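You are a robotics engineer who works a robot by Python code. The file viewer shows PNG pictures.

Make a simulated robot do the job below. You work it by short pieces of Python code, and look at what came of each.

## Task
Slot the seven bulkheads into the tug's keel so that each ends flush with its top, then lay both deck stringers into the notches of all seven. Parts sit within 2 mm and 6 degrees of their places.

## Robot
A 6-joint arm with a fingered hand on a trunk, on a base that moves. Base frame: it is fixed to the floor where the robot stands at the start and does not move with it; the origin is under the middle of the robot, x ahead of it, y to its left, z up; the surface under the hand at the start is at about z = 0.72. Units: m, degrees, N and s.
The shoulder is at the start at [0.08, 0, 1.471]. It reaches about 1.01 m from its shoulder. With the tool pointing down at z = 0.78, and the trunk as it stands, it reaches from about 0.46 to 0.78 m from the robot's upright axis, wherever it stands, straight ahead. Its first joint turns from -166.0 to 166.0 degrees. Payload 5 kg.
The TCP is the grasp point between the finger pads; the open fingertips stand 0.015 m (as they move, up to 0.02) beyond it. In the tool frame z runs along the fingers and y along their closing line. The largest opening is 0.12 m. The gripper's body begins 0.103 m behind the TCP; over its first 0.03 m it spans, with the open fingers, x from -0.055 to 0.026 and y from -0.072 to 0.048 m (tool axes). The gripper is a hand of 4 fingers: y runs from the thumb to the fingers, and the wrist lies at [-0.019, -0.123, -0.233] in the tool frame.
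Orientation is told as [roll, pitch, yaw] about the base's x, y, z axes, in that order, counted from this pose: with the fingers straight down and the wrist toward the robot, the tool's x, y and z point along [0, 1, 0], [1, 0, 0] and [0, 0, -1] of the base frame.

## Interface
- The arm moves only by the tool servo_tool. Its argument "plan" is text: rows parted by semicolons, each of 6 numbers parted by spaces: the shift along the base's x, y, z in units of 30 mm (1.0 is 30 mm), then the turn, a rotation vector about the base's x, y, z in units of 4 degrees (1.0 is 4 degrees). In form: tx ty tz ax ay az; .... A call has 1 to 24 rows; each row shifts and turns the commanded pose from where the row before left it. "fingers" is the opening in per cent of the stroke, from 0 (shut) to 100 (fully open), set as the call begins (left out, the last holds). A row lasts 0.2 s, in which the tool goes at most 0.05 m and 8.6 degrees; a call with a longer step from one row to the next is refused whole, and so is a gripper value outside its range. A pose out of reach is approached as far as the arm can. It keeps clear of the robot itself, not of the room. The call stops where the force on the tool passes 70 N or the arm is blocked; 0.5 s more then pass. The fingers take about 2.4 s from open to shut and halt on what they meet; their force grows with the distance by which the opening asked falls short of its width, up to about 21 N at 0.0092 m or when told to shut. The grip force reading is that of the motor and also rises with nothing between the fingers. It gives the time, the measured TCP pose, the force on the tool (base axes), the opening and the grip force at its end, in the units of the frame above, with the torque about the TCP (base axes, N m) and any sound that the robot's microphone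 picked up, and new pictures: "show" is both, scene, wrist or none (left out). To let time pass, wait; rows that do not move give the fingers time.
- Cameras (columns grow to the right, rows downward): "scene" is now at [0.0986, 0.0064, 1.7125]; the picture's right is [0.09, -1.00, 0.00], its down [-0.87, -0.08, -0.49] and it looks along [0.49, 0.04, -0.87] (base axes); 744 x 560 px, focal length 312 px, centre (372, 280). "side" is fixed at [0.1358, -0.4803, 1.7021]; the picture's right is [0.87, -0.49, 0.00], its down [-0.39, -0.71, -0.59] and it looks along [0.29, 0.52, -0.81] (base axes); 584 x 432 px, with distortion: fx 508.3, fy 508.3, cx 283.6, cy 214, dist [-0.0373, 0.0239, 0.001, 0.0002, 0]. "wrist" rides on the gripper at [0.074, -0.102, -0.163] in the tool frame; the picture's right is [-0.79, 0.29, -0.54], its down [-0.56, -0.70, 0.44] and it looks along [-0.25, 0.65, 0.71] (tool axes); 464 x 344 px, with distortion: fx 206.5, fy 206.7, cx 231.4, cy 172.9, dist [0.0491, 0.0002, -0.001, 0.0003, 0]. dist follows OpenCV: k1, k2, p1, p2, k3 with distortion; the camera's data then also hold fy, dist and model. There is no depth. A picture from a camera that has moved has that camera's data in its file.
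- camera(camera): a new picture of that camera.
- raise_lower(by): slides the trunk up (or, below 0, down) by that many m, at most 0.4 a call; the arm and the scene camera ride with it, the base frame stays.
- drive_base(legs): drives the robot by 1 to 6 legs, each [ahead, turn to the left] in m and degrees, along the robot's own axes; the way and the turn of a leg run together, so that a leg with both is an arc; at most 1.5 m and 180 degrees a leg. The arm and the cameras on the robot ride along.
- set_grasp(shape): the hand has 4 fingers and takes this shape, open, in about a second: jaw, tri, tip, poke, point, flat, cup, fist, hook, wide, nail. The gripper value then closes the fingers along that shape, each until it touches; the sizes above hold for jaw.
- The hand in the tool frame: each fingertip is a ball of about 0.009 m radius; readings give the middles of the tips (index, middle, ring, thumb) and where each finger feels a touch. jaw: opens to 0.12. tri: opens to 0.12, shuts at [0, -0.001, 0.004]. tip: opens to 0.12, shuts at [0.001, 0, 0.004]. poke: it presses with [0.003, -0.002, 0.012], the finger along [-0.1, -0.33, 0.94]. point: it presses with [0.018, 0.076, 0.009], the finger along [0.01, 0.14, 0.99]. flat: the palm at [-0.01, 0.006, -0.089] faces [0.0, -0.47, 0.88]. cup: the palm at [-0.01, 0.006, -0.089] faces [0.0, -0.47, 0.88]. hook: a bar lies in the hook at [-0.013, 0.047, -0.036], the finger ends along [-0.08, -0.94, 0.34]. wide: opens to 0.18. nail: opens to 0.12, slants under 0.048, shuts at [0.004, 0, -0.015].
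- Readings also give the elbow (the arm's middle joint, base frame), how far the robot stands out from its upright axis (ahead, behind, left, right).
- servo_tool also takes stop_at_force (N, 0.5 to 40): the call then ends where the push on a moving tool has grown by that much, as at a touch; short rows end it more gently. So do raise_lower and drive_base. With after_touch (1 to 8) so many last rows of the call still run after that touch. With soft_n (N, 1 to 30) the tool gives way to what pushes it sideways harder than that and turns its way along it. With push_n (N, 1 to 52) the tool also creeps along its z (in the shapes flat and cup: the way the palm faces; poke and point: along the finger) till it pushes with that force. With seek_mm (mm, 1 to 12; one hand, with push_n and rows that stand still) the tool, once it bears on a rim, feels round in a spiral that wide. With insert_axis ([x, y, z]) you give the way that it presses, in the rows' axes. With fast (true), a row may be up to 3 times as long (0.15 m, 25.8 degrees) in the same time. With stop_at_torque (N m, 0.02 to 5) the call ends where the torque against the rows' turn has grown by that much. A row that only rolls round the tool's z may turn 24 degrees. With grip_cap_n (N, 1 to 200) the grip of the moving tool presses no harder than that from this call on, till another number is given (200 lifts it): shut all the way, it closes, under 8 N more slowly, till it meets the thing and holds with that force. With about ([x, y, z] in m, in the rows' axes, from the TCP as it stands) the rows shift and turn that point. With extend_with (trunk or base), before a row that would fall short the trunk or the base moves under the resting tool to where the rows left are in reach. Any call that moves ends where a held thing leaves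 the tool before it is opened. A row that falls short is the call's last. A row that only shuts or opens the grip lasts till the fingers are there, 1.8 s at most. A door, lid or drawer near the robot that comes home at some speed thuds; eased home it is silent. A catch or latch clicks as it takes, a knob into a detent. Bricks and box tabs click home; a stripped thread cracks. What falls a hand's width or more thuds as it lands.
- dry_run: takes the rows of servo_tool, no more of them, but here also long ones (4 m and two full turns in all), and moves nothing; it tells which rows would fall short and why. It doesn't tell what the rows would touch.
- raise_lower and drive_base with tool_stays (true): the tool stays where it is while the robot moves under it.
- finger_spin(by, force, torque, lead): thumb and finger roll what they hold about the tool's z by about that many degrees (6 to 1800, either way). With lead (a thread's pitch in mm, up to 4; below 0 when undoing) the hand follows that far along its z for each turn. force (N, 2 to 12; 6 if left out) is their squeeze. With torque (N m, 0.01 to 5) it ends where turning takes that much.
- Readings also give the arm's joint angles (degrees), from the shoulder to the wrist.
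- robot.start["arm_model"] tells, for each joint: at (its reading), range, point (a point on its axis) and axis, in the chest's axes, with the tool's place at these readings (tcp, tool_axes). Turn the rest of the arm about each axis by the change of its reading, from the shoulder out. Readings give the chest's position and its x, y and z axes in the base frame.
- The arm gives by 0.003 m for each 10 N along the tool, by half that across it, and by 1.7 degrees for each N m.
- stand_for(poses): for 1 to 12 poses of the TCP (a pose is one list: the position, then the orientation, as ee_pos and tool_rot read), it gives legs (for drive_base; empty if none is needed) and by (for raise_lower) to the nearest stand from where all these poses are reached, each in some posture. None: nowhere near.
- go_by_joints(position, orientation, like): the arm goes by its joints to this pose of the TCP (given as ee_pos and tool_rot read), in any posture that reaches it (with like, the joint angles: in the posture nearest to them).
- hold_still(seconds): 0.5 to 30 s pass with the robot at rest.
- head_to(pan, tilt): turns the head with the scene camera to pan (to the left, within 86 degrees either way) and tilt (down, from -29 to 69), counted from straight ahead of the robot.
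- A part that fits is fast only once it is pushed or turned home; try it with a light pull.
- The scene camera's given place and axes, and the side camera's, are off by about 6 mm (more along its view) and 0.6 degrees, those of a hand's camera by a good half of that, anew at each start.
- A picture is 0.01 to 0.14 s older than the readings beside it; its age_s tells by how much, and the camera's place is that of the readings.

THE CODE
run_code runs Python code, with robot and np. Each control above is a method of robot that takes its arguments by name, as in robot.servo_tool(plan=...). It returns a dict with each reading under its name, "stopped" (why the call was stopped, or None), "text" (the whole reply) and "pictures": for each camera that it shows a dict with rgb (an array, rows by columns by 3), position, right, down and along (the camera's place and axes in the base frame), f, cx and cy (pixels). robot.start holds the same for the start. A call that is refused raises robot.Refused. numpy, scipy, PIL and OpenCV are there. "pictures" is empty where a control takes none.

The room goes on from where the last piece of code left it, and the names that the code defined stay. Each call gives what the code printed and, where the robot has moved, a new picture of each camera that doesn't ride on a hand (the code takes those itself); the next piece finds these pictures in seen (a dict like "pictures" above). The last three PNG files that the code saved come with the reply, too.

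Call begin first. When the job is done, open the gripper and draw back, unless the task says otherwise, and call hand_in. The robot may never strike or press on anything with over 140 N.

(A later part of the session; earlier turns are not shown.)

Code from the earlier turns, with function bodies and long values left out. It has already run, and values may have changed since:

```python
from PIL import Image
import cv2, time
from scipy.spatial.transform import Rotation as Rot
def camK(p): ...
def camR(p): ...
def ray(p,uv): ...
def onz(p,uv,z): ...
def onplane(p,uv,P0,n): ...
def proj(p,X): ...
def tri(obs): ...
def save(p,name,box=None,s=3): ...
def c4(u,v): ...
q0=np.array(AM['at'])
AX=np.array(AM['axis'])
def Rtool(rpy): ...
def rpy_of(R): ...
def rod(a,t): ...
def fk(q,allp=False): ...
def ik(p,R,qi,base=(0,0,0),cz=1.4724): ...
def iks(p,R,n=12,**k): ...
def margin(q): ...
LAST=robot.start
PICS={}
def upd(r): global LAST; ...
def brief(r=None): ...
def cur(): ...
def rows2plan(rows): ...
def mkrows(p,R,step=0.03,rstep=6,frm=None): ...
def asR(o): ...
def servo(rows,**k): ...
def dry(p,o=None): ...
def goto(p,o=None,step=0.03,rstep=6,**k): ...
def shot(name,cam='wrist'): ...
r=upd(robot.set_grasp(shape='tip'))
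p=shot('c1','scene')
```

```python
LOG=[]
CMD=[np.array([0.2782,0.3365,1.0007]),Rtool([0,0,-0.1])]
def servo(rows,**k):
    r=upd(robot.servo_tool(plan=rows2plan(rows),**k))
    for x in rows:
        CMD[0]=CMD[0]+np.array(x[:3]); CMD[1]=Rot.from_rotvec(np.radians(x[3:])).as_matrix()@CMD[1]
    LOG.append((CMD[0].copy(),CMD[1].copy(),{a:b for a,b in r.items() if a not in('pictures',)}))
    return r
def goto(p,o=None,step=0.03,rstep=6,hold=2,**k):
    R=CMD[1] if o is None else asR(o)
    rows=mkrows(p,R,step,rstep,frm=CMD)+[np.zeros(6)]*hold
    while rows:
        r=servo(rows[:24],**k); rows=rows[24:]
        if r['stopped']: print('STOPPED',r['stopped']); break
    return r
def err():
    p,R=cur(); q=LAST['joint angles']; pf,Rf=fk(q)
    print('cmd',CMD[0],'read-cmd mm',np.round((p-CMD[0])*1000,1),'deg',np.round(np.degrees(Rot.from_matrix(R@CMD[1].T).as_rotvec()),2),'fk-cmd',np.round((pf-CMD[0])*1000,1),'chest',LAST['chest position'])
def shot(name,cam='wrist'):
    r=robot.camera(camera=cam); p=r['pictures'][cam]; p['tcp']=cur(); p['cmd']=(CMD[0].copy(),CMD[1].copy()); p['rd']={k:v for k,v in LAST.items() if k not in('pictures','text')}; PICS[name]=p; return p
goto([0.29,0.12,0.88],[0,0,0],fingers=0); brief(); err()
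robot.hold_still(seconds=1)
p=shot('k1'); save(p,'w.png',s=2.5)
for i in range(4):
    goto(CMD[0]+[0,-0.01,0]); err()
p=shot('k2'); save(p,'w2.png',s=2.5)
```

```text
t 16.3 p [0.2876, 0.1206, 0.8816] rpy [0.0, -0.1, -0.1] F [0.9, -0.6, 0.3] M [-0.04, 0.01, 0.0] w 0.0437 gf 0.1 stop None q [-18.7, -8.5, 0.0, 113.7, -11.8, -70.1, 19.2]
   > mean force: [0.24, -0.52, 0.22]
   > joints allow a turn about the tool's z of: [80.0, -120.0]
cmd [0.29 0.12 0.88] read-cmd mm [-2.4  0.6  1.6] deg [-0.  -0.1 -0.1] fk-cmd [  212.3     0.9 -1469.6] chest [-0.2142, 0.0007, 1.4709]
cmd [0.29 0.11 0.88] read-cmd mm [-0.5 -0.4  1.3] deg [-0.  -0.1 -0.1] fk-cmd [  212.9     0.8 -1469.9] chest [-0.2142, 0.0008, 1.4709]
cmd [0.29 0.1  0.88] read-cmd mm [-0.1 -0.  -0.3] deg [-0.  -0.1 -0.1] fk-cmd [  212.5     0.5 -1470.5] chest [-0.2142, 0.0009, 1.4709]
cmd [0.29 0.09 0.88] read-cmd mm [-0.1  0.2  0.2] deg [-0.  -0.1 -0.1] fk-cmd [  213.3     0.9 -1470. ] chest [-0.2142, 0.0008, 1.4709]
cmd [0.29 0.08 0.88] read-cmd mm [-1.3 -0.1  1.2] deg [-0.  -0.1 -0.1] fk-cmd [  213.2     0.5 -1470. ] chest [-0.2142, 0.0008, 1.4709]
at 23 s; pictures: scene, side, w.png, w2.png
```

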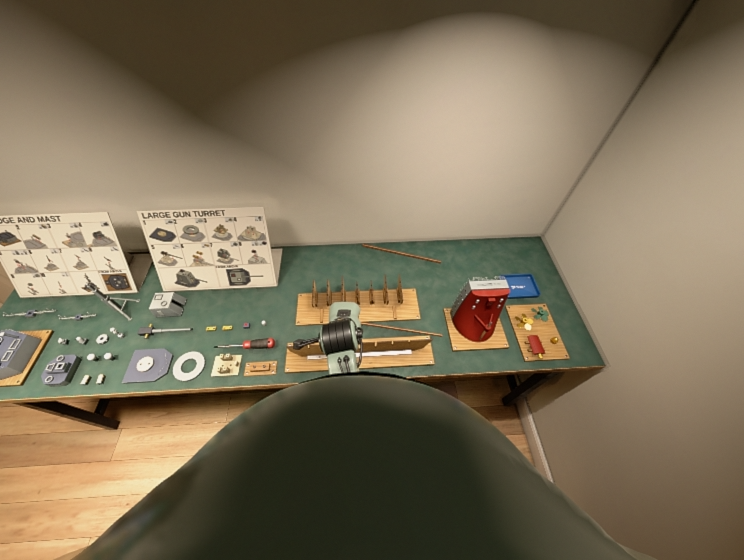

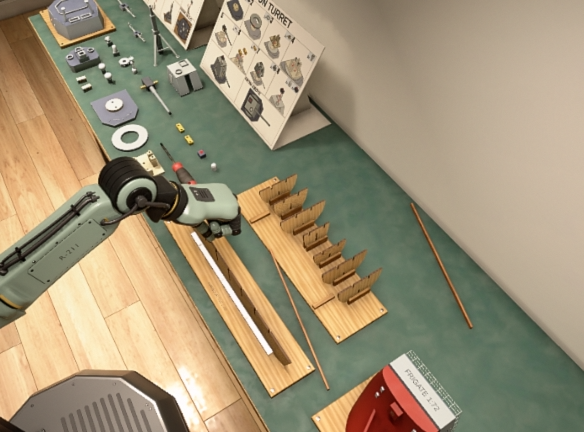

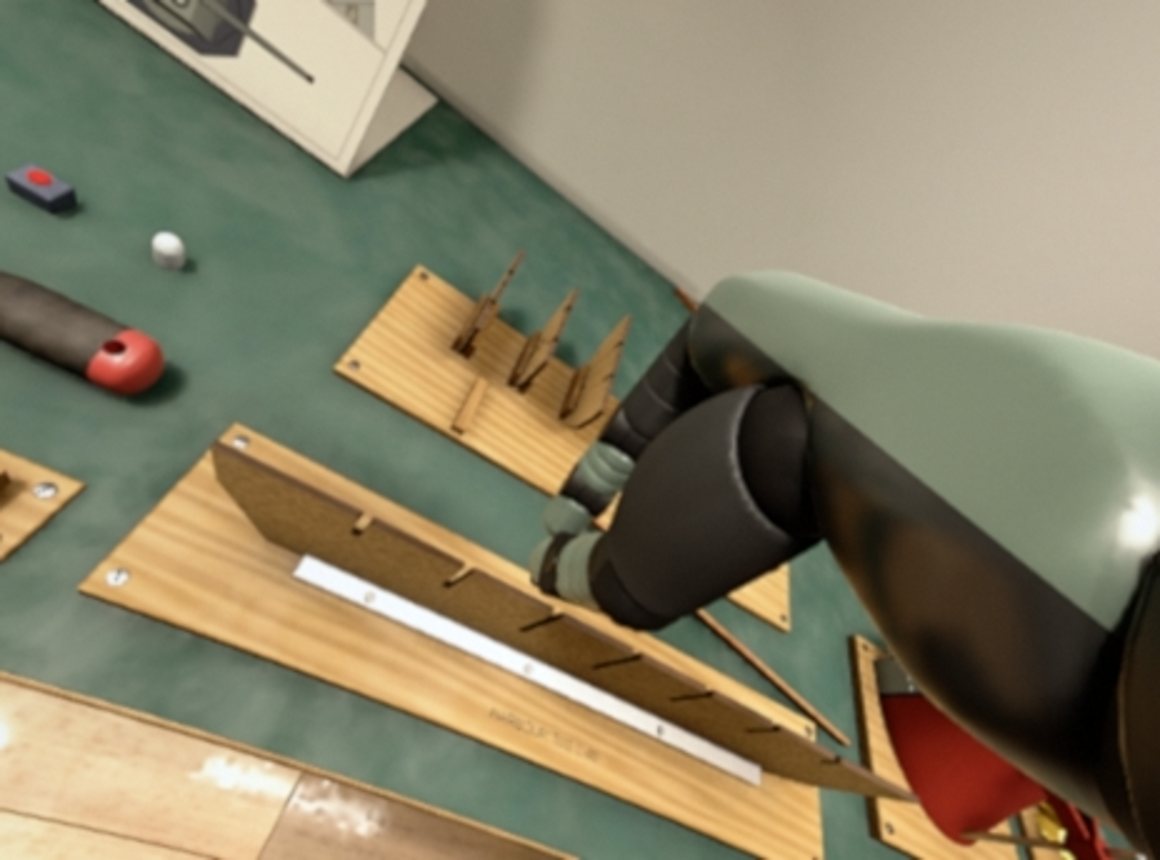

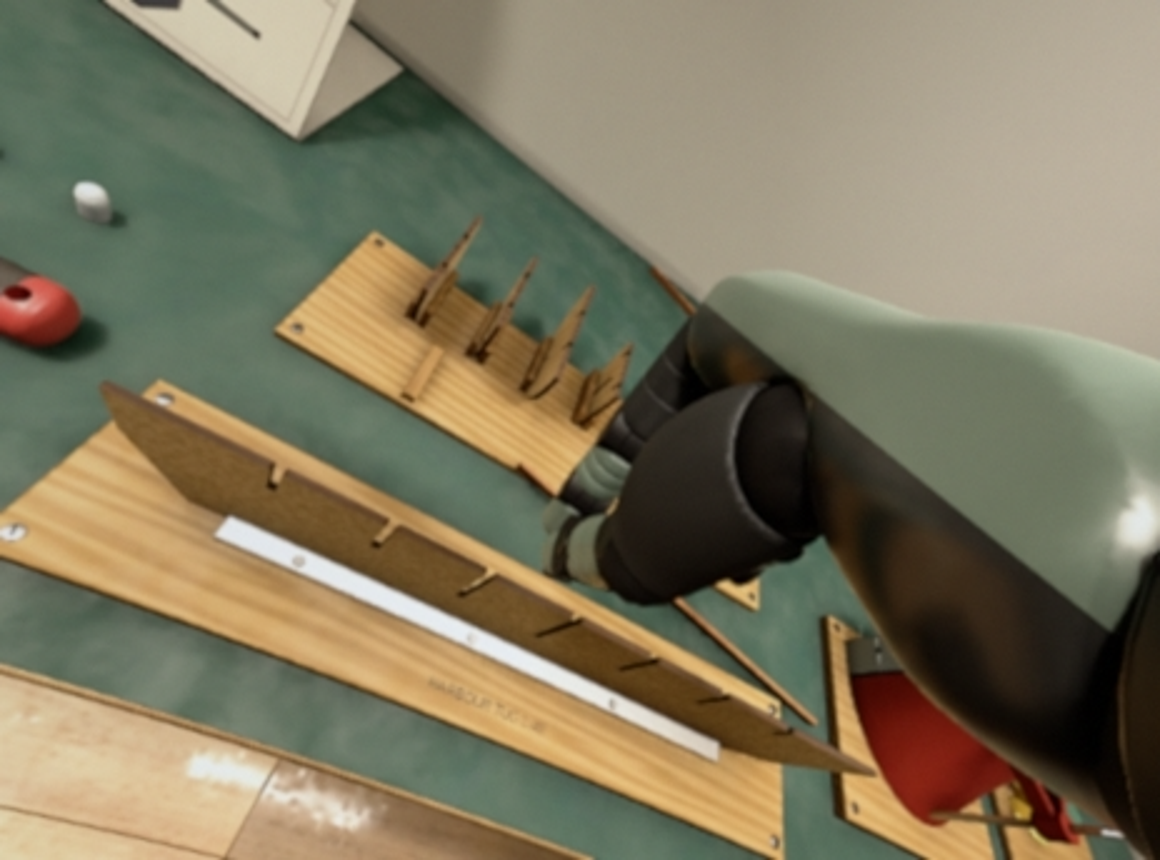

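```python
for i,y in enumerate([0.02,-0.04,-0.10,-0.16]):
    goto([0.30,y,0.88],hold=3); shot('k%d'%(i+3))
brief(); err()
print(dry([0.32,-0.10,0.86],[0,-20,0]))
save(PICS['k4'],'w.png',s=2.5); save(PICS['k6'],'w2.png',s=2.5)
```

```text
t 32.4 p [0.2996, -0.1584, 0.8793] rpy [0.0, -0.1, -0.1] F [0.4, -0.4, -0.8] M [-0.02, -0.01, 0.02] w 0.0002 gf 21.0 stop None q [29.7, -2.6, 0.0, 107.6, 18.2, -72.7, -30.1]
   > mean force: [-0.16, -0.27, -0.04]
   > joints allow a turn about the tool's z of: [120.0, -90.0]
cmd [ 0.3  -0.16  0.88] read-cmd mm [-0.4  1.6 -0.7] deg [-0.  -0.1 -0.1] fk-cmd [  214.2     1.9 -1470.9] chest [-0.2137, -0.0001, 1.4702]
every row is in reach
fingertips at the last pose, as now bent (base frame): [[0.325, -0.098, 0.858], [0.297, -0.113, 0.913], [0.29, -0.135, 0.921], [0.312, -0.104, 0.854]]
at 33 s; pictures: scene, side, w.png, w2.png
```

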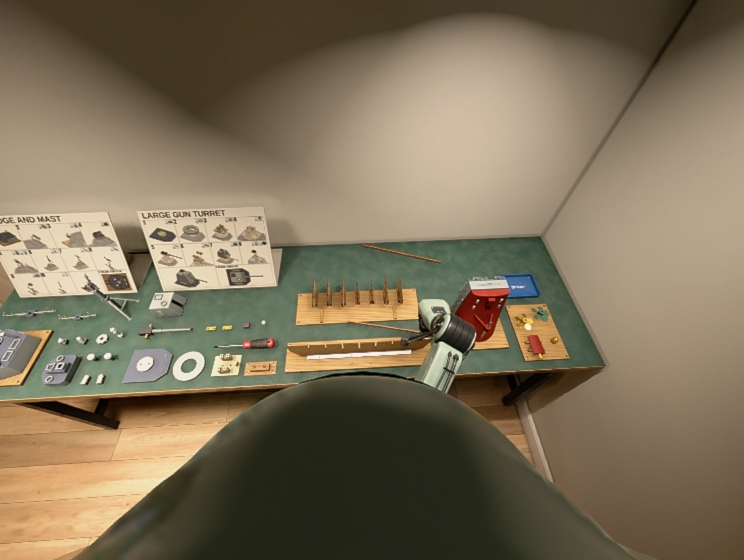

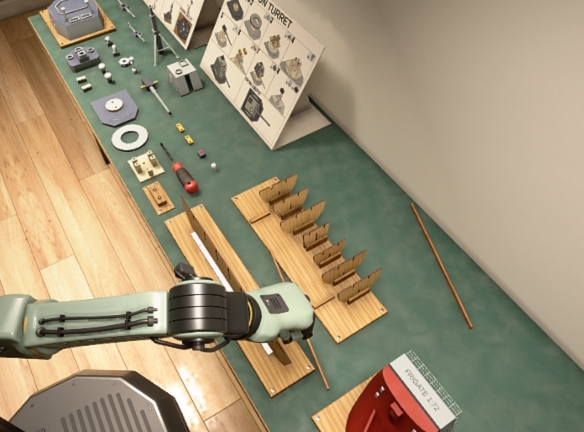

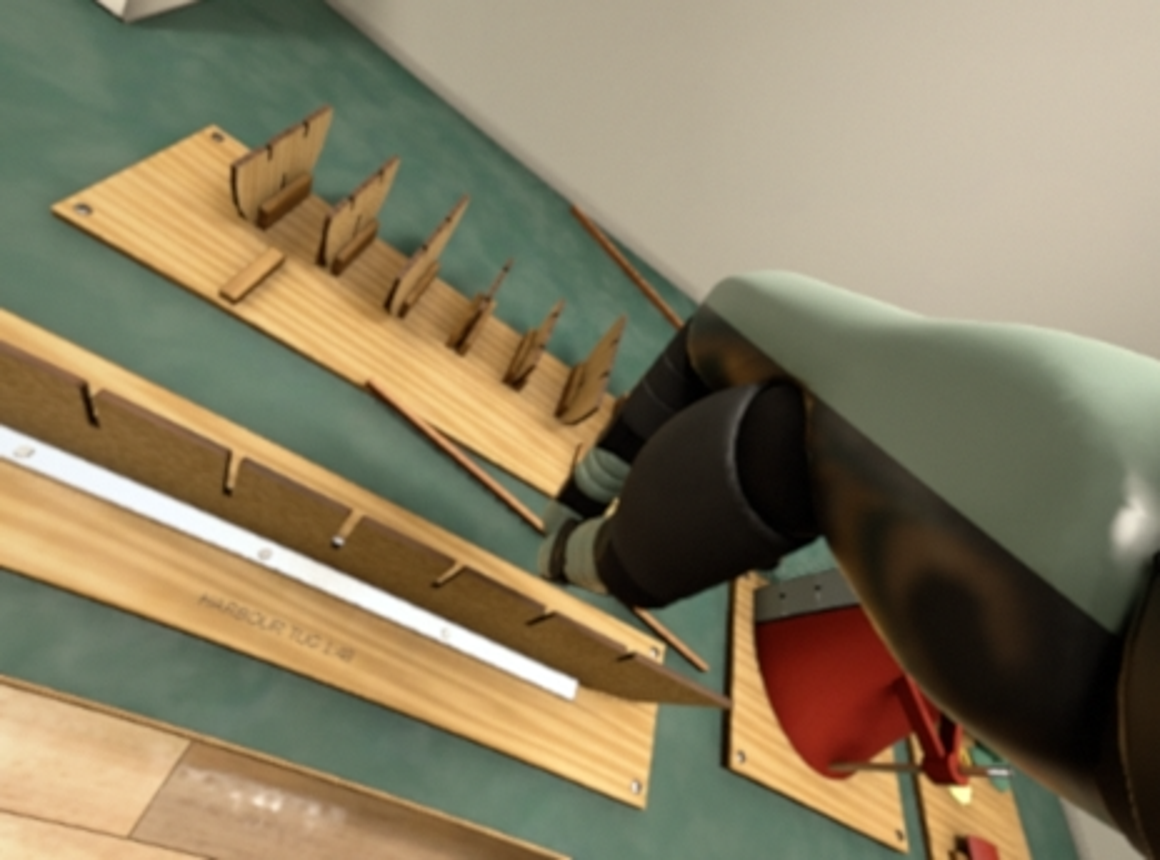

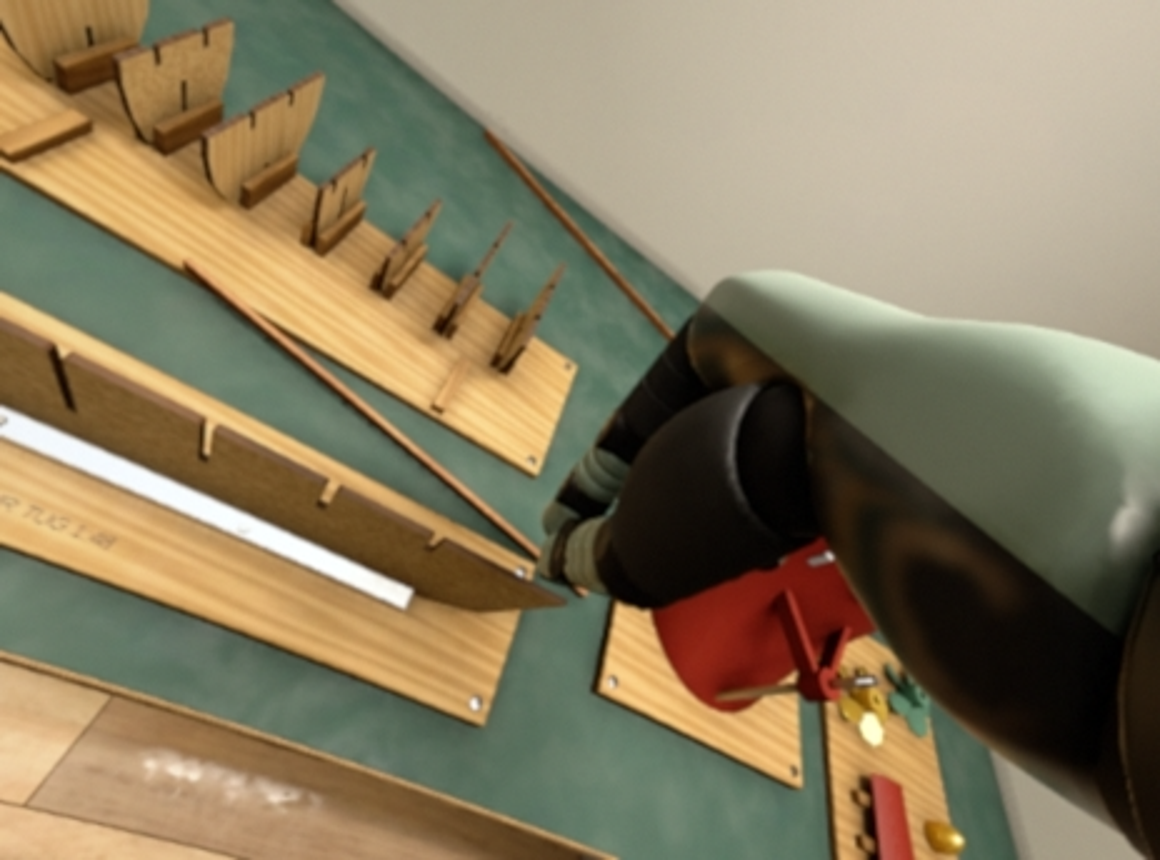

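```python
for n in ['k1','k2','k3','k4','k5','k6']:
    p=PICS[n]; t,R=p['tcp']; print(R.T@(p['position']-t), (camR(p)@R).ravel())
HE_t=np.mean([PICS[n]['tcp'][1].T@(PICS[n]['position']-PICS[n]['tcp'][0]) for n in ['k1','k2','k3','k4','k5','k6']],axis=0)
HE_R=Rot.from_matrix([ (camR(PICS[n])@PICS[n]['tcp'][1]) for n in ['k1','k2','k3','k4','k5','k6']]).mean().as_matrix()
def u25(u,v): return ((u+.5)/2.5-.5,(v+.5)/2.5-.5)
P=PICS
print('screw near right',tri([(P['k2'],u25(775,841)),(P['k4'],u25(636,787)),(P['k6'],u25(476,704))]))
print('screw near left',tri([(P['k1'],u25(117,577)),(P['k2'],u25(12,532))]))
print('mid screw',tri([(P['k1'],u25(528,669)),(P['k2'],u25(472,637)),(P['k4'],u25(265,554))]))
print('keel end r',tri([(P['k2'],u25(873,773)),(P['k4'],u25(730,707)),(P['k6'],u25(567,602))]))
print('keel end l',tri([(P['k1'],u25(213,445)),(P['k2'],u25(102,384))]))
print('bulk1 far corner',tri([(P['k1'],u25(522,253)),(P['k2'],u25(480,216)),(P['k4'],u25(330,107))]))
print('bulk3 far corner',tri([(P['k1'],u25(630,315)),(P['k2'],u25(592,286)),(P['k4'],u25(466,196)),(P['k6'],u25(322,72))]))
print('rack corner',tri([(P['k1'],u25(354,366)),(P['k2'],u25(297,328)),(P['k4'],u25(83,210))]))
```

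```text
[ 0.0736 -0.0988 -0.1626] [-0.7889  0.2896 -0.542  -0.5608 -0.7     0.4422 -0.2513  0.6528  0.7146]
[ 0.074  -0.1004 -0.163 ] [-0.7895  0.2887 -0.5416 -0.5599 -0.7003  0.4428 -0.2515  0.6528  0.7146]
[ 0.0741 -0.1019 -0.1626] [-0.7887  0.2904 -0.5419 -0.5607 -0.7013  0.4402 -0.2522  0.651   0.7159]
[ 0.0732 -0.1006 -0.164 ] [-0.7888  0.2897 -0.542  -0.5607 -0.7004  0.4417 -0.2517  0.6523  0.7149]
[ 0.0738 -0.1007 -0.1627] [-0.7884  0.2902 -0.5423 -0.561  -0.7009  0.4405 -0.2523  0.6515  0.7154]
[ 0.074  -0.0999 -0.1643] [-0.7893  0.2902 -0.5411 -0.5605 -0.7002  0.4422 -0.2506  0.6523  0.7153]
screw near right (array([ 0.2685, -0.1979,  0.7344]), [array([0.3, 0.6]), array([-0.5, -0.6]), array([ 0.3, -0. ])])
screw near left (array([0.2395, 0.2597, 0.7378]), [array([-0.3,  0.3]), array([ 0.3, -0.3])])
mid screw (array([0.2866, 0.0582, 0.7351]), [array([-0.3,  0.2]), array([0.1, 0.6]), array([ 0.4, -0.8])])
keel end r (array([ 0.3098, -0.1951,  0.8108]), [array([0.3, 0.4]), array([-0.1, -1.3]), array([-0.3,  1. ])])
keel end l (array([0.2791, 0.2527, 0.8166]), [array([-0.1,  0.1]), array([ 0.1, -0.1])])
bulk1 far corner (array([0.555 , 0.2068, 0.7823]), [array([ 0. , -0.6]), array([0.1, 0.7]), array([-0.1, -0.1])])
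bulk3 far corner (array([0.5659, 0.1035, 0.7915]), [array([-0.4,  0.4]), array([0.3, 0.1]), array([ 0.1, -1.1]), array([0. , 0.5])])
rack corner (array([0.4108, 0.2525, 0.7237]), [array([-0.4, -0. ]), array([0.2, 0.6]), array([ 0.2, -0.6])])
at 33 s; pictures: none, as the robot has not moved
```

```python
from PIL import ImageDraw
def rect(p,O,U,V,ur,vr,res=0.0004):
    us=np.arange(ur[0],ur[1],res); vs=np.arange(vr[1],vr[0],-res)
    uu,vv=np.meshgrid(us,vs)
    X=np.array(O)+uu[...,None]*np.array(U)+vv[...,None]*np.array(V)
    c=(X.reshape(-1,3)-np.array(p['position']))@camR(p).T
    K,d=camK(p); x=c[:,0]/c[:,2]; y=c[:,1]/c[:,2]; r2=x*x+y*y; g=1+d[0]*r2+d[1]*r2*r2+d[4]*r2**3
    xd=x*g+2*d[2]*x*y+d[3]*(r2+2*x*x); yd=y*g+d[2]*(r2+2*y*y)+2*d[3]*x*y
    mu=(K[0,0]*xd+K[0,2]); mv=(K[1,1]*yd+K[1,2]); mu[c[:,2]<0]=-99
    return cv2.remap(p['rgb'],mu.reshape(uu.shape).astype('f4'),mv.reshape(uu.shape).astype('f4'),cv2.INTER_CUBIC)
def grid(img,ur,vr,res,du=0.01,dv=0.01,lab=1):
    im=Image.fromarray(img); d=ImageDraw.Draw(im)
    for i,u in enumerate(np.arange(np.ceil(ur[0]/du-1e-6)*du,ur[1],du)):
        x=(u-ur[0])/res; d.line([(x,0),(x,7)],fill=(255,255,0)); d.line([(x,im.height-7),(x,im.height)],fill=(255,255,0))
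        if i%lab==0: d.text((x+2,7),'%d'%round(u*1000),fill=(0,255,255))
    for v in np.arange(np.ceil(vr[0]/dv-1e-6)*dv,vr[1],dv):
        y=(vr[1]-v)/res; d.line([(0,y),(7,y)],fill=(255,255,0)); d.line([(im.width-7,y),(im.width,y)],fill=(255,255,0)); d.text((9,y-5),'%d'%round(v*1000),fill=(0,255,255))
    return np.array(im)
th=np.radians(3.7); KU=np.array([np.sin(th),-np.cos(th),0]); KO=np.array([0.2945-0.002,0.03,0])
ims=[grid(rect(PICS[n],KO,KU,[0,0,1],(-0.2,0.2),(0.755,0.825),0.00028),(-0.2,0.2),(0.755,0.825),0.00028,lab=2) for n in ['k2','k3','k4','k5','k6']]
Image.fromarray(np.vstack(ims)).save('a.png')
```

```text
at 33 s; pictures: a.png
```

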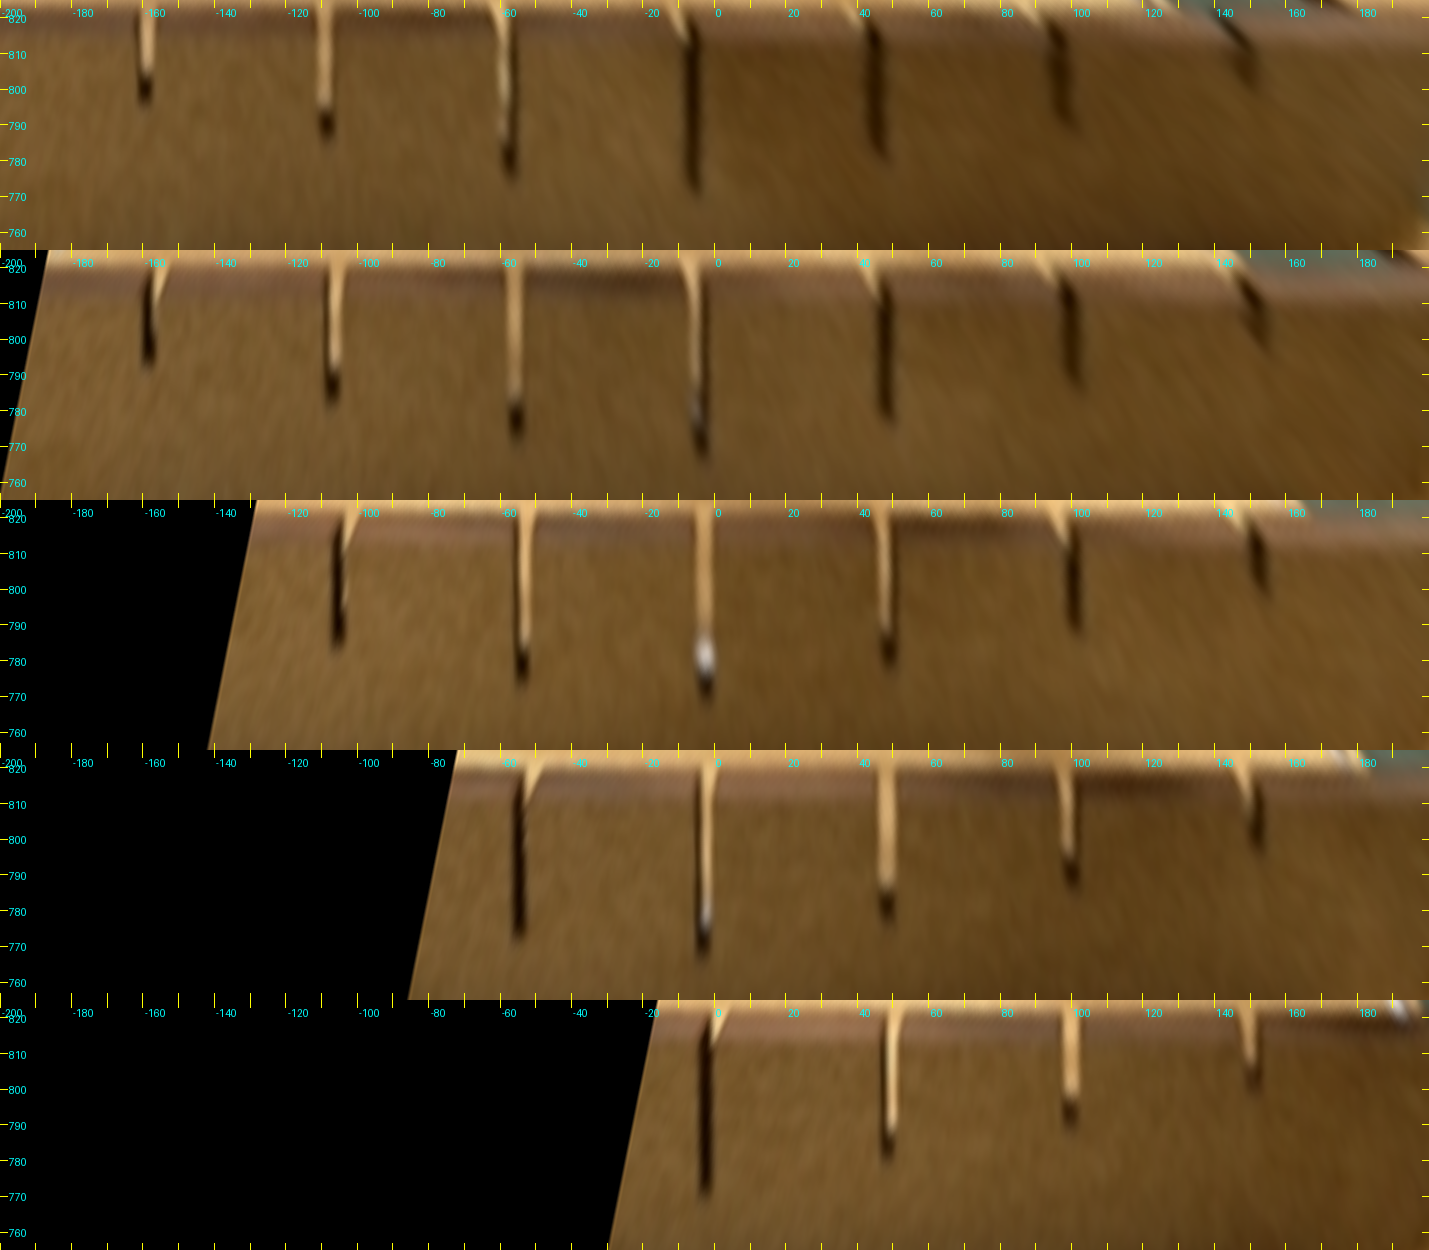

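```python
goto([0.31,-0.10,0.875],[0,0,0],hold=0)
views=[([0.32,-0.10,0.86],[0,-20,0]),([0.32,-0.02,0.86],[0,-20,0]),([0.32,0.06,0.86],[0,-20,0]),([0.32,0.12,0.86],[0,-20,-15]),([0.36,0.12,0.88],[0,0,-40]),([0.42,0.10,0.88],[0,0,-30]),([0.45,0.0,0.88],[0,0,0]),([0.45,-0.06,0.88],[0,0,30]),([0.36,-0.04,0.88],[0,0,40]),([0.30,0.04,0.88],[10,5,30])]
for i,(p,o) in enumerate(views):
    d=dry(p,o)
    if not d.startswith('every'): print(i,d); continue
    r=goto(p,o,hold=3); shot('t%d'%i); err()
    if r['stopped']: break
ims=[PICS[n]['rgb'] for n in PICS if n[0]=='t']
while len(ims)%3: ims.append(ims[0]*0)
Image.fromarray(np.vstack([np.hstack(ims[i:i+3]) for i in range(0,len(ims),3)])).save('a.png')
```

```text
cmd [ 0.32 -0.1   0.86] read-cmd mm [-0.6 -1.5 -0.4] deg [0.19 0.1  0.17] fk-cmd [  213.1     0.4 -1470.7] chest [-0.2143, 0.0019, 1.4702]
cmd [ 0.32 -0.02  0.86] read-cmd mm [ 0.4  0.4 -0.4] deg [0.19 0.1  0.17] fk-cmd [  214.2     1.2 -1470.3] chest [-0.214, 0.0017, 1.4702]
2 would fall short: row 2 (row 2: the arm would meet the robot's body; short by 0.021 m and 0.0 degrees; the last pose is in reach with the trunk moved by 0.05 m; with extend_with the robot looks for a place from which the rows are in reach)
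fingertips at the last pose, as now bent (base frame): [[0.324, 0.063, 0.857], [0.296, 0.049, 0.912], [0.288, 0.027, 0.92], [0.311, 0.057, 0.854]]
3 would fall short: row 1, 2, 3 (row 1: the arm would meet the robot's body; short by 0.009 m and 1.0 degrees; another posture of the arm reaches the last pose; with extend_with the robot looks for a place from which the rows are in reach)
fingertips at the last pose, as now bent (base frame): [[0.325, 0.122, 0.857], [0.294, 0.115, 0.912], [0.281, 0.095, 0.92], [0.311, 0.119, 0.853]]
cmd [0.36 0.12 0.88] read-cmd mm [-0.1 -0.3 -0.5] deg [ 0.14  0.01 -0.1 ] fk-cmd [  213.2     1.  -1470.6] chest [-0.2137, 0.0023, 1.4702]
cmd [0.42 0.1  0.88] read-cmd mm [-0.1  0.5  0.6] deg [ 0.14  0.04 -0.1 ] fk-cmd [  213.8    -0.  -1470.9] chest [-0.2143, 0.0021, 1.4702]
cmd [0.45 0.   0.88] read-cmd mm [-0.6 -0.6 -0.1] deg [-0.1  0.1 -0.1] fk-cmd [  213.1     0.8 -1470.5] chest [-0.2142, 0.0021, 1.4702]
cmd [ 0.45 -0.06  0.88] read-cmd mm [-2.3  0.5 -0.5] deg [-0.04 -0.14  0.1 ] fk-cmd [  212.9     1.2 -1470.3] chest [-0.2142, 0.002, 1.4702]
cmd [ 0.36 -0.04  0.88] read-cmd mm [-1.7  0.1 -0.9] deg [-0.19  0.23 -0.1 ] fk-cmd [  213.3    -0.2 -1471.7] chest [-0.2145, 0.0019, 1.4702]
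cmd [0.3  0.04 0.88] read-cmd mm [-0.5 -1.3  1.4] deg [-0.  -0.  -0.1] fk-cmd [  212.9    -0.4 -1469.9] chest [-0.2136, 0.0015, 1.4702]
at 59 s; pictures: scene, side, a.png
```

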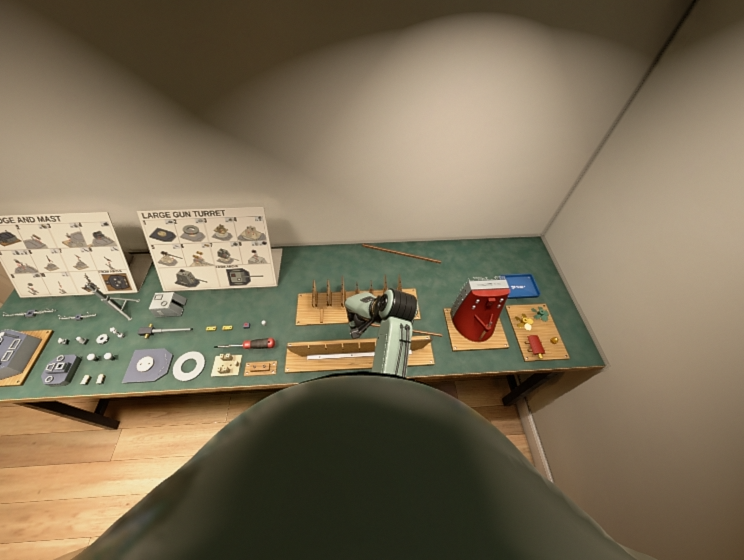

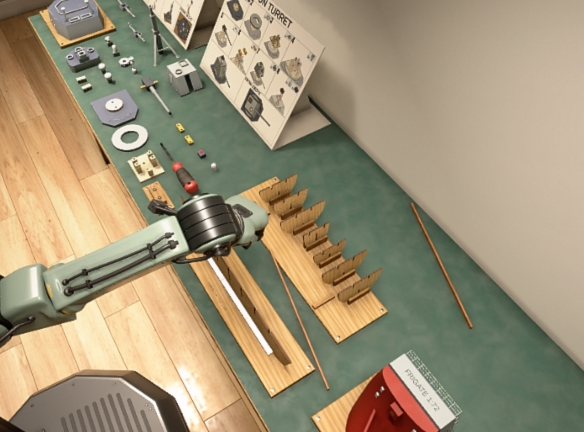

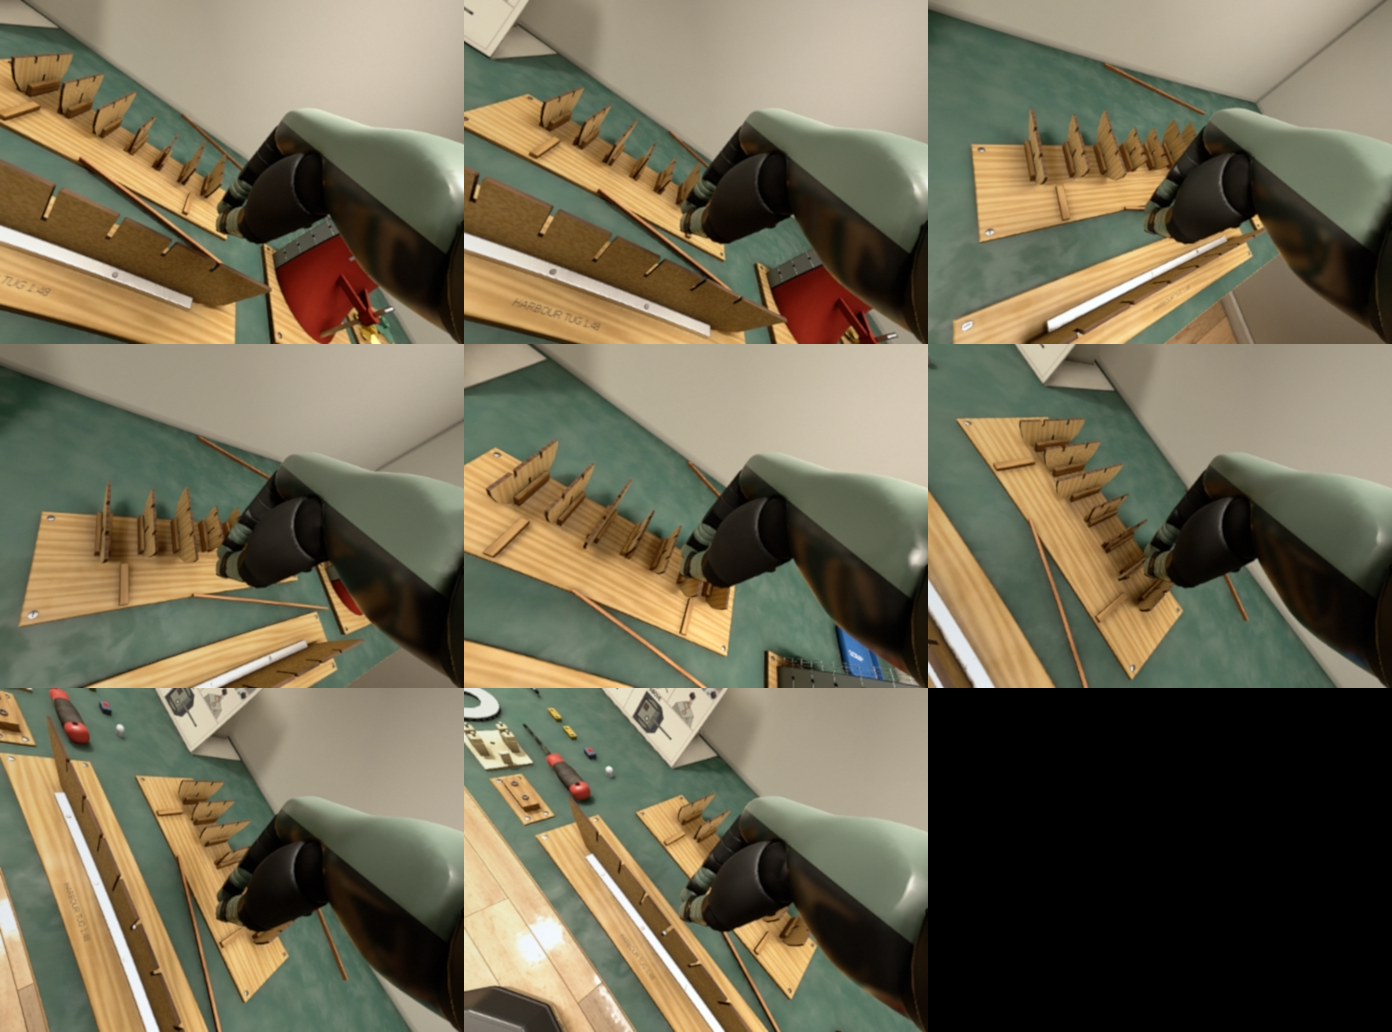

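```python
goto([0.32,0.04,0.95],[0,0,0]); err()
BASE=np.array([-0.214,0.0015,-0.1]); 
def Rz(a): return rod(np.array([0,0,1.]),np.radians(a))
def Ry(a): return rod(np.array([0,1.,0]),np.radians(a))
def Rx(a): return rod(np.array([1.,0,0]),np.radians(a))
def RW(tilt,yaw=3.7): return Rz(yaw)@Ry(-tilt)@Rtool([0,0,-90])
PS=[[0.284,0.187,0.80],[0.284,0.187,0.89],[0.304,-0.12,0.80],[0.304,-0.12,0.89],[0.52,-0.11,0.87],[0.52,-0.11,0.77],[0.5,0.2,0.77],[0.5,0.2,0.87]]
def test(base,dz,tilt):
    Rb=Rz(-base[2]); out=[]
    for P in PS:
        p=Rb@(np.array(P)-[base[0],base[1],dz])+[BASE[0],BASE[1],0]; R=Rb@RW(tilt)
        q,e=ik(P,RW(tilt),[0,5,0,81,-37,-86,90],base=base,cz=1.4702+dz)
        if e>2e-3: out.append('X'); continue
        d=dry(p,R); n=len(mkrows(p,R,0.05,8))
        ok=d.startswith('every') or (', %d ('%min(n,24) not in d and 'row %d ('%min(n,24) not in d)
        out.append(('%d'%margin(q))+('' if ok else '!'))
    return out
t=time.time()
for base,dz,tilt in [((0,0.3,0),0.06,0),((-0.03,0.3,-30),0.06,0),((-0.05,0.3,0),0.0,0),((-0.08,0.25,0),0.05,10),((-0.12,0.2,0),0.05,15),((-0.14,0.18,0),0.05,20),((-0.18,0.1,0),0.05,30)]:
    print(base,dz,tilt,test(base,dz,tilt))
print(time.time()-t)
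```

```text
cmd [0.32 0.04 0.95] read-cmd mm [-0.1  0.4  2.2] deg [-0.  -0.2  0. ] fk-cmd [  212.5     0.1 -1468.4] chest [-0.214, 0.0017, 1.4702]
(0, 0.3, 0) 0.06 0 ['36!', '24!', '64!', '46', '49', '37', '37', '23']
(-0.03, 0.3, -30) 0.06 0 ['28!', '16!', '60', '46', '46', '30', '36', '21']
(-0.05, 0.3, 0) 0.0 0 ['26!', '14!', '52', '39', '41', '44', '30', '16']
(-0.08, 0.25, 0) 0.05 10 ['34!', '22!', '61', '44', '53', '34', '42', '28']
(-0.12, 0.2, 0) 0.05 15 ['31!', '20!', '60', '43', '54', '32', '45', '30']
(-0.14, 0.18, 0) 0.05 20 ['33!', '22!', '59', '43', '58', '31', '42', '34']
(-0.18, 0.1, 0) 0.05 30 ['26', '22', '55', '42', '63', '27', 'X', '39']
29.08241844177246
at 83 s; pictures: scene, side
```

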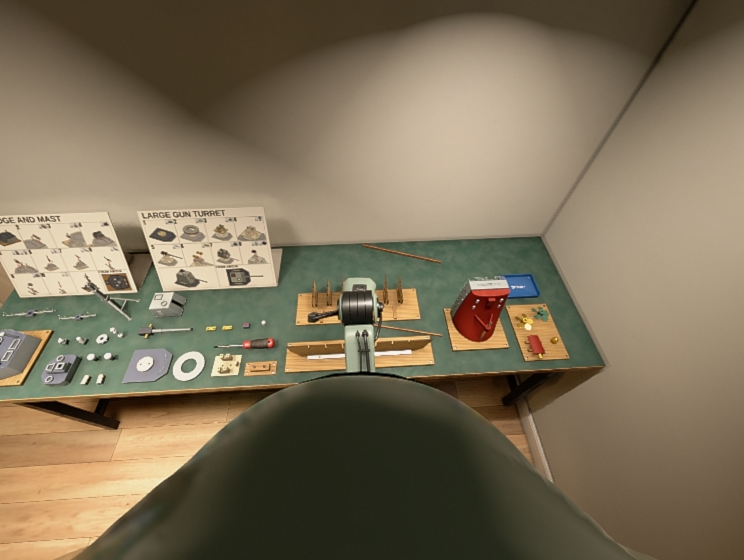

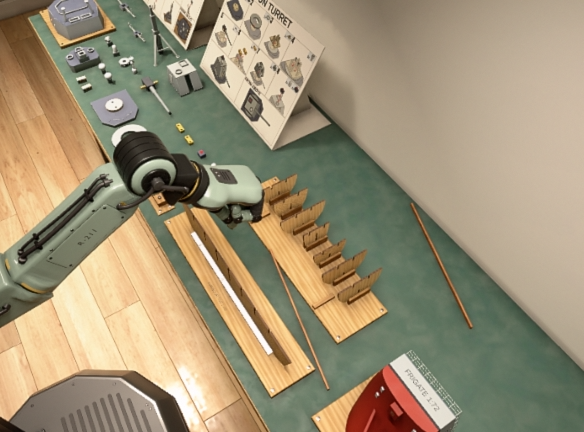

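```python
def okq(q):
    p,R=fk(q); p=p+[BASE[0],BASE[1],1.4702]
    d=dry(p,R); n=min(24,len(mkrows(p,R,0.05,8)))
    return d.startswith('every') or (', %d ('%n not in d and 'row %d ('%n not in d)
for j1 in (-80,-50,-25,0,25,50,80):
    print(j1,[(j2,int(okq([j1,j2,0,110,-30,-90,60]))) for j2 in (-40,-30,-22,-16,-12,-8)])
```

```text
-80 [(-40, 0), (-30, 0), (-22, 0), (-16, 0), (-12, 0), (-8, 1)]
-50 [(-40, 0), (-30, 0), (-22, 0), (-16, 1), (-12, 1), (-8, 1)]
-25 [(-40, 0), (-30, 0), (-22, 0), (-16, 1), (-12, 1), (-8, 1)]
0 [(-40, 0), (-30, 0), (-22, 0), (-16, 1), (-12, 1), (-8, 1)]
25 [(-40, 0), (-30, 0), (-22, 0), (-16, 0), (-12, 1), (-8, 1)]
50 [(-40, 0), (-30, 0), (-22, 0), (-16, 0), (-12, 0), (-8, 0)]
80 [(-40, 0), (-30, 0), (-22, 0), (-16, 0), (-12, 0), (-8, 0)]
at 98 s; pictures: scene, side
```

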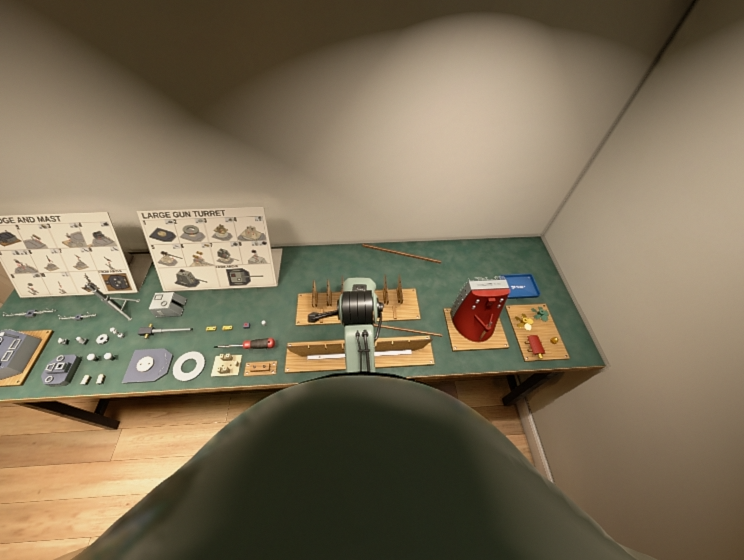

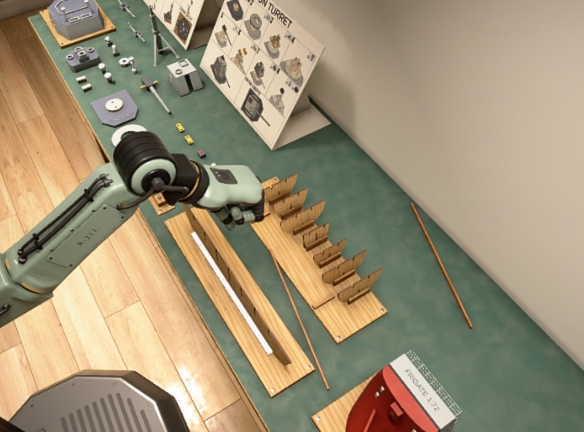

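```python
from scipy.optimize import minimize
WT=np.array([-0.019,-0.123,-0.233])
# analytic: wrist centre -> J1,J2,J4 ; J6
_,_,pts=fk(q0,True); Wc=pts[4]; WT=fk(q0)[1].T@(Wc-fk(q0)[0]); A7=fk(q0)[1].T@AX[6]
Sx=np.array([0.0799,0,0]); L1=np.linalg.norm(pts[2]-Sx); L2=np.linalg.norm(Wc-pts[2])
def planar(w):
    h=np.hypot(w[0]-0.0799,w[1]); D=np.hypot(h,w[2])
    if D>L1+L2: return None
    a=np.arctan2(h,-w[2]); b=np.arccos((L1*L1+D*D-L2*L2)/(2*L1*D)); c=np.pi-np.arccos((L1*L1+L2*L2-D*D)/(2*L1*L2))
    return np.degrees(a-b),np.degrees(c)
u0,e0=planar(Wc); fa0=np.degrees(np.arctan2(np.hypot(*AX[4][:2]),-AX[4][2]))
def quick(P,R,base,cz):
    Rb=Rz(-base[2]); w=Rb@(np.array(P)+R@WT-[base[0],base[1],cz]); s=planar(w)
    if s is None: return None
    j2=q0[1]+s[0]-u0; j4=q0[3]+s[1]-e0; az=np.arctan2(w[1],w[0]-0.0799); fa=np.radians(fa0+(j2-q0[1])+(j4-q0[3]))
    f=np.array([np.sin(fa)*np.cos(az),np.sin(fa)*np.sin(az),-np.cos(fa)])
    return -np.degrees(az),j2,j4,np.degrees(np.arccos(f@(Rb@R@A7)))
print(quick(fk(q0)[0],fk(q0)[1],(0,0,0),0),q0)
def score(b,cz,tilt,PS=PS):
    m=99
    for P in PS:
        s=quick(P,RW(tilt),b,cz)
        if s is None: return -99
        m=min(m,s[1]+14,(115-s[3])/2,(s[2]-10)/4)
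    return m
for tilt in (0,10,15,20,25,30):
    best=max(((score((x,y,0),cz,tilt),x,y,cz) for x in np.arange(-0.3,0.01,0.02) for y in np.arange(0,0.5,0.04) for cz in np.arange(1.36,1.56,0.02)))
    print(tilt,np.round(best,2),[np.round(quick(P,RW(tilt),(best[1],best[2],0),best[3])).astype(int).tolist() for P in PS])
```

```text
(np.float64(-47.76047316570979), np.float64(12.080000918621664), np.float64(111.06000380557771), np.float64(95.61277971738238)) [-47.77  12.08   0.   111.06 -26.59 -95.62  38.54]
0 [ 3.33 -0.12  0.36  1.38] [[10, -10, 117, 95], [10, -6, 129, 108], [49, 14, 88, 73], [49, 17, 100, 87], [33, 41, 57, 75], [33, 45, 32, 58], [4, 19, 76, 90], [4, 21, 90, 102]]
10 [ 5.12 -0.18  0.28  1.4 ] [[-5, -9, 111, 92], [-5, -6, 123, 105], [40, 8, 92, 69], [40, 11, 104, 82], [26, 37, 60, 71], [26, 41, 35, 53], [-4, 23, 66, 82], [-4, 23, 82, 95]]
15 [ 6.12 -0.2   0.32  1.36] [[3, -8, 116, 89], [3, -3, 128, 102], [44, 13, 92, 68], [44, 16, 103, 82], [29, 40, 58, 68], [29, 44, 35, 50], [0, 22, 73, 80], [0, 24, 87, 93]]
20 [ 6.87 -0.22  0.2   1.42] [[-18, -6, 103, 88], [-18, -5, 117, 100], [31, 2, 94, 61], [31, 4, 108, 75], [19, 31, 63, 65], [19, 36, 37, 47], [-12, 27, 54, 73], [-12, 25, 74, 87]]
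25 [ 7.62 -0.24  0.2   1.4 ] [[-18, -6, 105, 86], [-18, -4, 118, 97], [31, 2, 96, 59], [31, 4, 109, 73], [19, 32, 64, 62], [19, 36, 40, 45], [-12, 26, 57, 71], [-12, 25, 76, 84]]
30 [ 8.47 -0.26  0.16  1.38] [[-24, -4, 104, 87], [-24, -1, 117, 98], [26, 0, 100, 59], [26, 2, 112, 73], [16, 30, 69, 62], [16, 33, 48, 47], [-16, 28, 55, 70], [-16, 27, 74, 83]]
at 98 s; pictures: none, as the robot has not moved
```

```python
print(test((-0.117,0.38,-15),1.385-1.4702,0))
goto([0.30,0.04,1.0],[0,0,0])
d=np.array([-0.117,0.38])-BASE[:2]; a=np.degrees(np.arctan2(d[1],d[0]))
r=upd(robot.drive_base(legs=[[0,float(a)],[float(np.linalg.norm(d)),0],[0,float(-15-a)]])); brief(); print(r['robot x, y, heading'],r['chest position'],r['chest axes'])
```

```text
['20', '7', '42', '29', '40', '27', '26', '13']
t 114.9 p [0.3816, 0.266, 0.9997] rpy [0.0, 0.0, -16.0] F [0.3, -0.1, -1.3] M [0.01, 0.01, 0.0] w 0.0002 gf 20.8 stop None q [-3.8, -3.6, 0.0, 130.1, -2.2, -89.5, 3.0]
[-0.1224, 0.3703, -15.8] [-0.1208, 0.3675, 1.4698] [[0.9611, -0.2762, 0.0], [0.2762, 0.9611, 0.0], [0.0, 0.0, 1.0]]
at 115 s; pictures: scene, side
```

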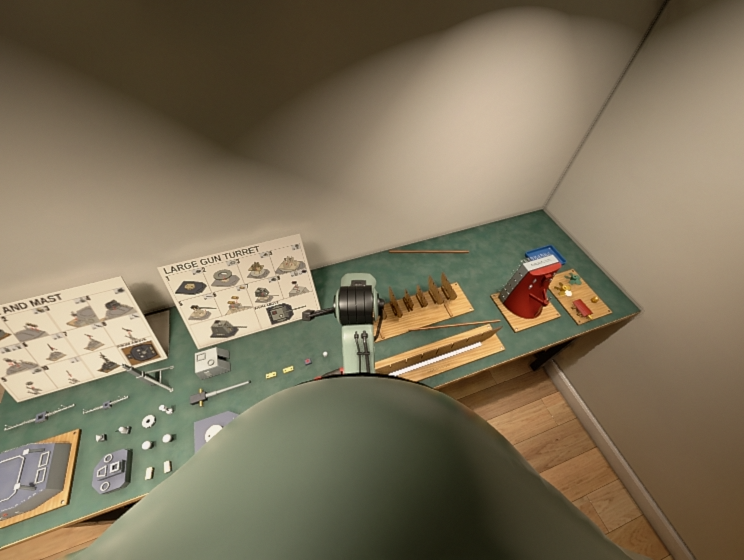

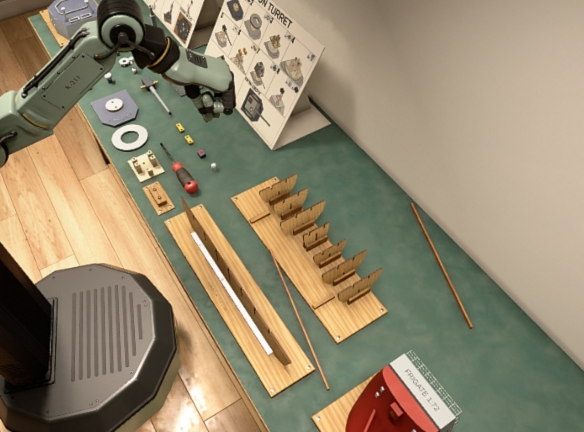

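```python
r=upd(robot.raise_lower(by=-0.075)); brief(); print(r['chest position'])
r=upd(robot.head_to(pan=-22,tilt=52))
def fkw(r=None):
    r=r or LAST; p,R=fk(r['joint angles']); C=np.array(r['chest axes']).T
    u,s,vt=np.linalg.svd(C); C=u@vt
    return np.array(r['chest position'])+C@p, C@R
def err():
    p,R=cur(); pf,Rf=fkw()
    print('cmd',CMD[0],'read-cmd',np.round((p-CMD[0])*1000,1),np.round(np.degrees(Rot.from_matrix(R@CMD[1].T).as_rotvec()),2),'fk-cmd',np.round((pf-CMD[0])*1000,1),np.round(np.degrees(Rot.from_matrix(Rf@CMD[1].T).as_rotvec()),2),'chest',LAST['chest position'])
def resync():
    p,R=cur(); pf,Rf=fkw(); CMD[0]=(p+pf)/2; CMD[1]=R
resync(); err()
print(dry([0.42,0.15,0.89],RW(0)))
goto([0.42,0.15,0.89],RW(0),hold=3); brief(); err()
p=shot('r0'); save(p,'w.png',s=2.5)
```

```text
t 118.8 p [0.3817, 0.2663, 0.9259] rpy [0.0, -0.1, -16.0] F [-0.3, -0.2, 0.0] M [0.02, 0.0, -0.01] w 0.0002 gf 21.0 stop None q [-3.8, -3.6, 0.0, 130.1, -2.3, -89.5, 3.0]
[-0.1216, 0.3679, 1.3953]
cmd [0.3815 0.2661 0.9251] read-cmd [-0.   0.9  0.3] [0. 0. 0.] fk-cmd [ 0.  -0.9 -0.3] [-0.04 -0.06  0.05] chest [-0.1214, 0.3678, 1.3953]
every row is in reach
fingertips at the last pose, as now bent (base frame): [[0.424, 0.144, 0.885], [0.409, 0.153, 0.946], [0.387, 0.155, 0.956], [0.417, 0.158, 0.886]]
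t 124.2 p [0.4197, 0.1503, 0.891] rpy [0.1, 0.0, -86.0] F [0.4, 0.0, -1.0] M [0.02, 0.01, 0.0] w 0.0002 gf 21.4 stop None q [-6.2, 11.8, 0.0, 104.9, -36.9, -103.3, 63.1]
   > mean force: [0.15, 0.06, -0.51]
   > joints allow a turn about the tool's z of: [20.0, -150.0]
cmd [0.42 0.15 0.89] read-cmd [-0.3  0.3  1. ] [ 0.01 -0.1   0.3 ] fk-cmd [-0.7 -0.6 -0.1] [ 0.01 -0.05  0.32] chest [-0.1214, 0.3679, 1.3953]
at 125 s; pictures: scene, side, w.png
```

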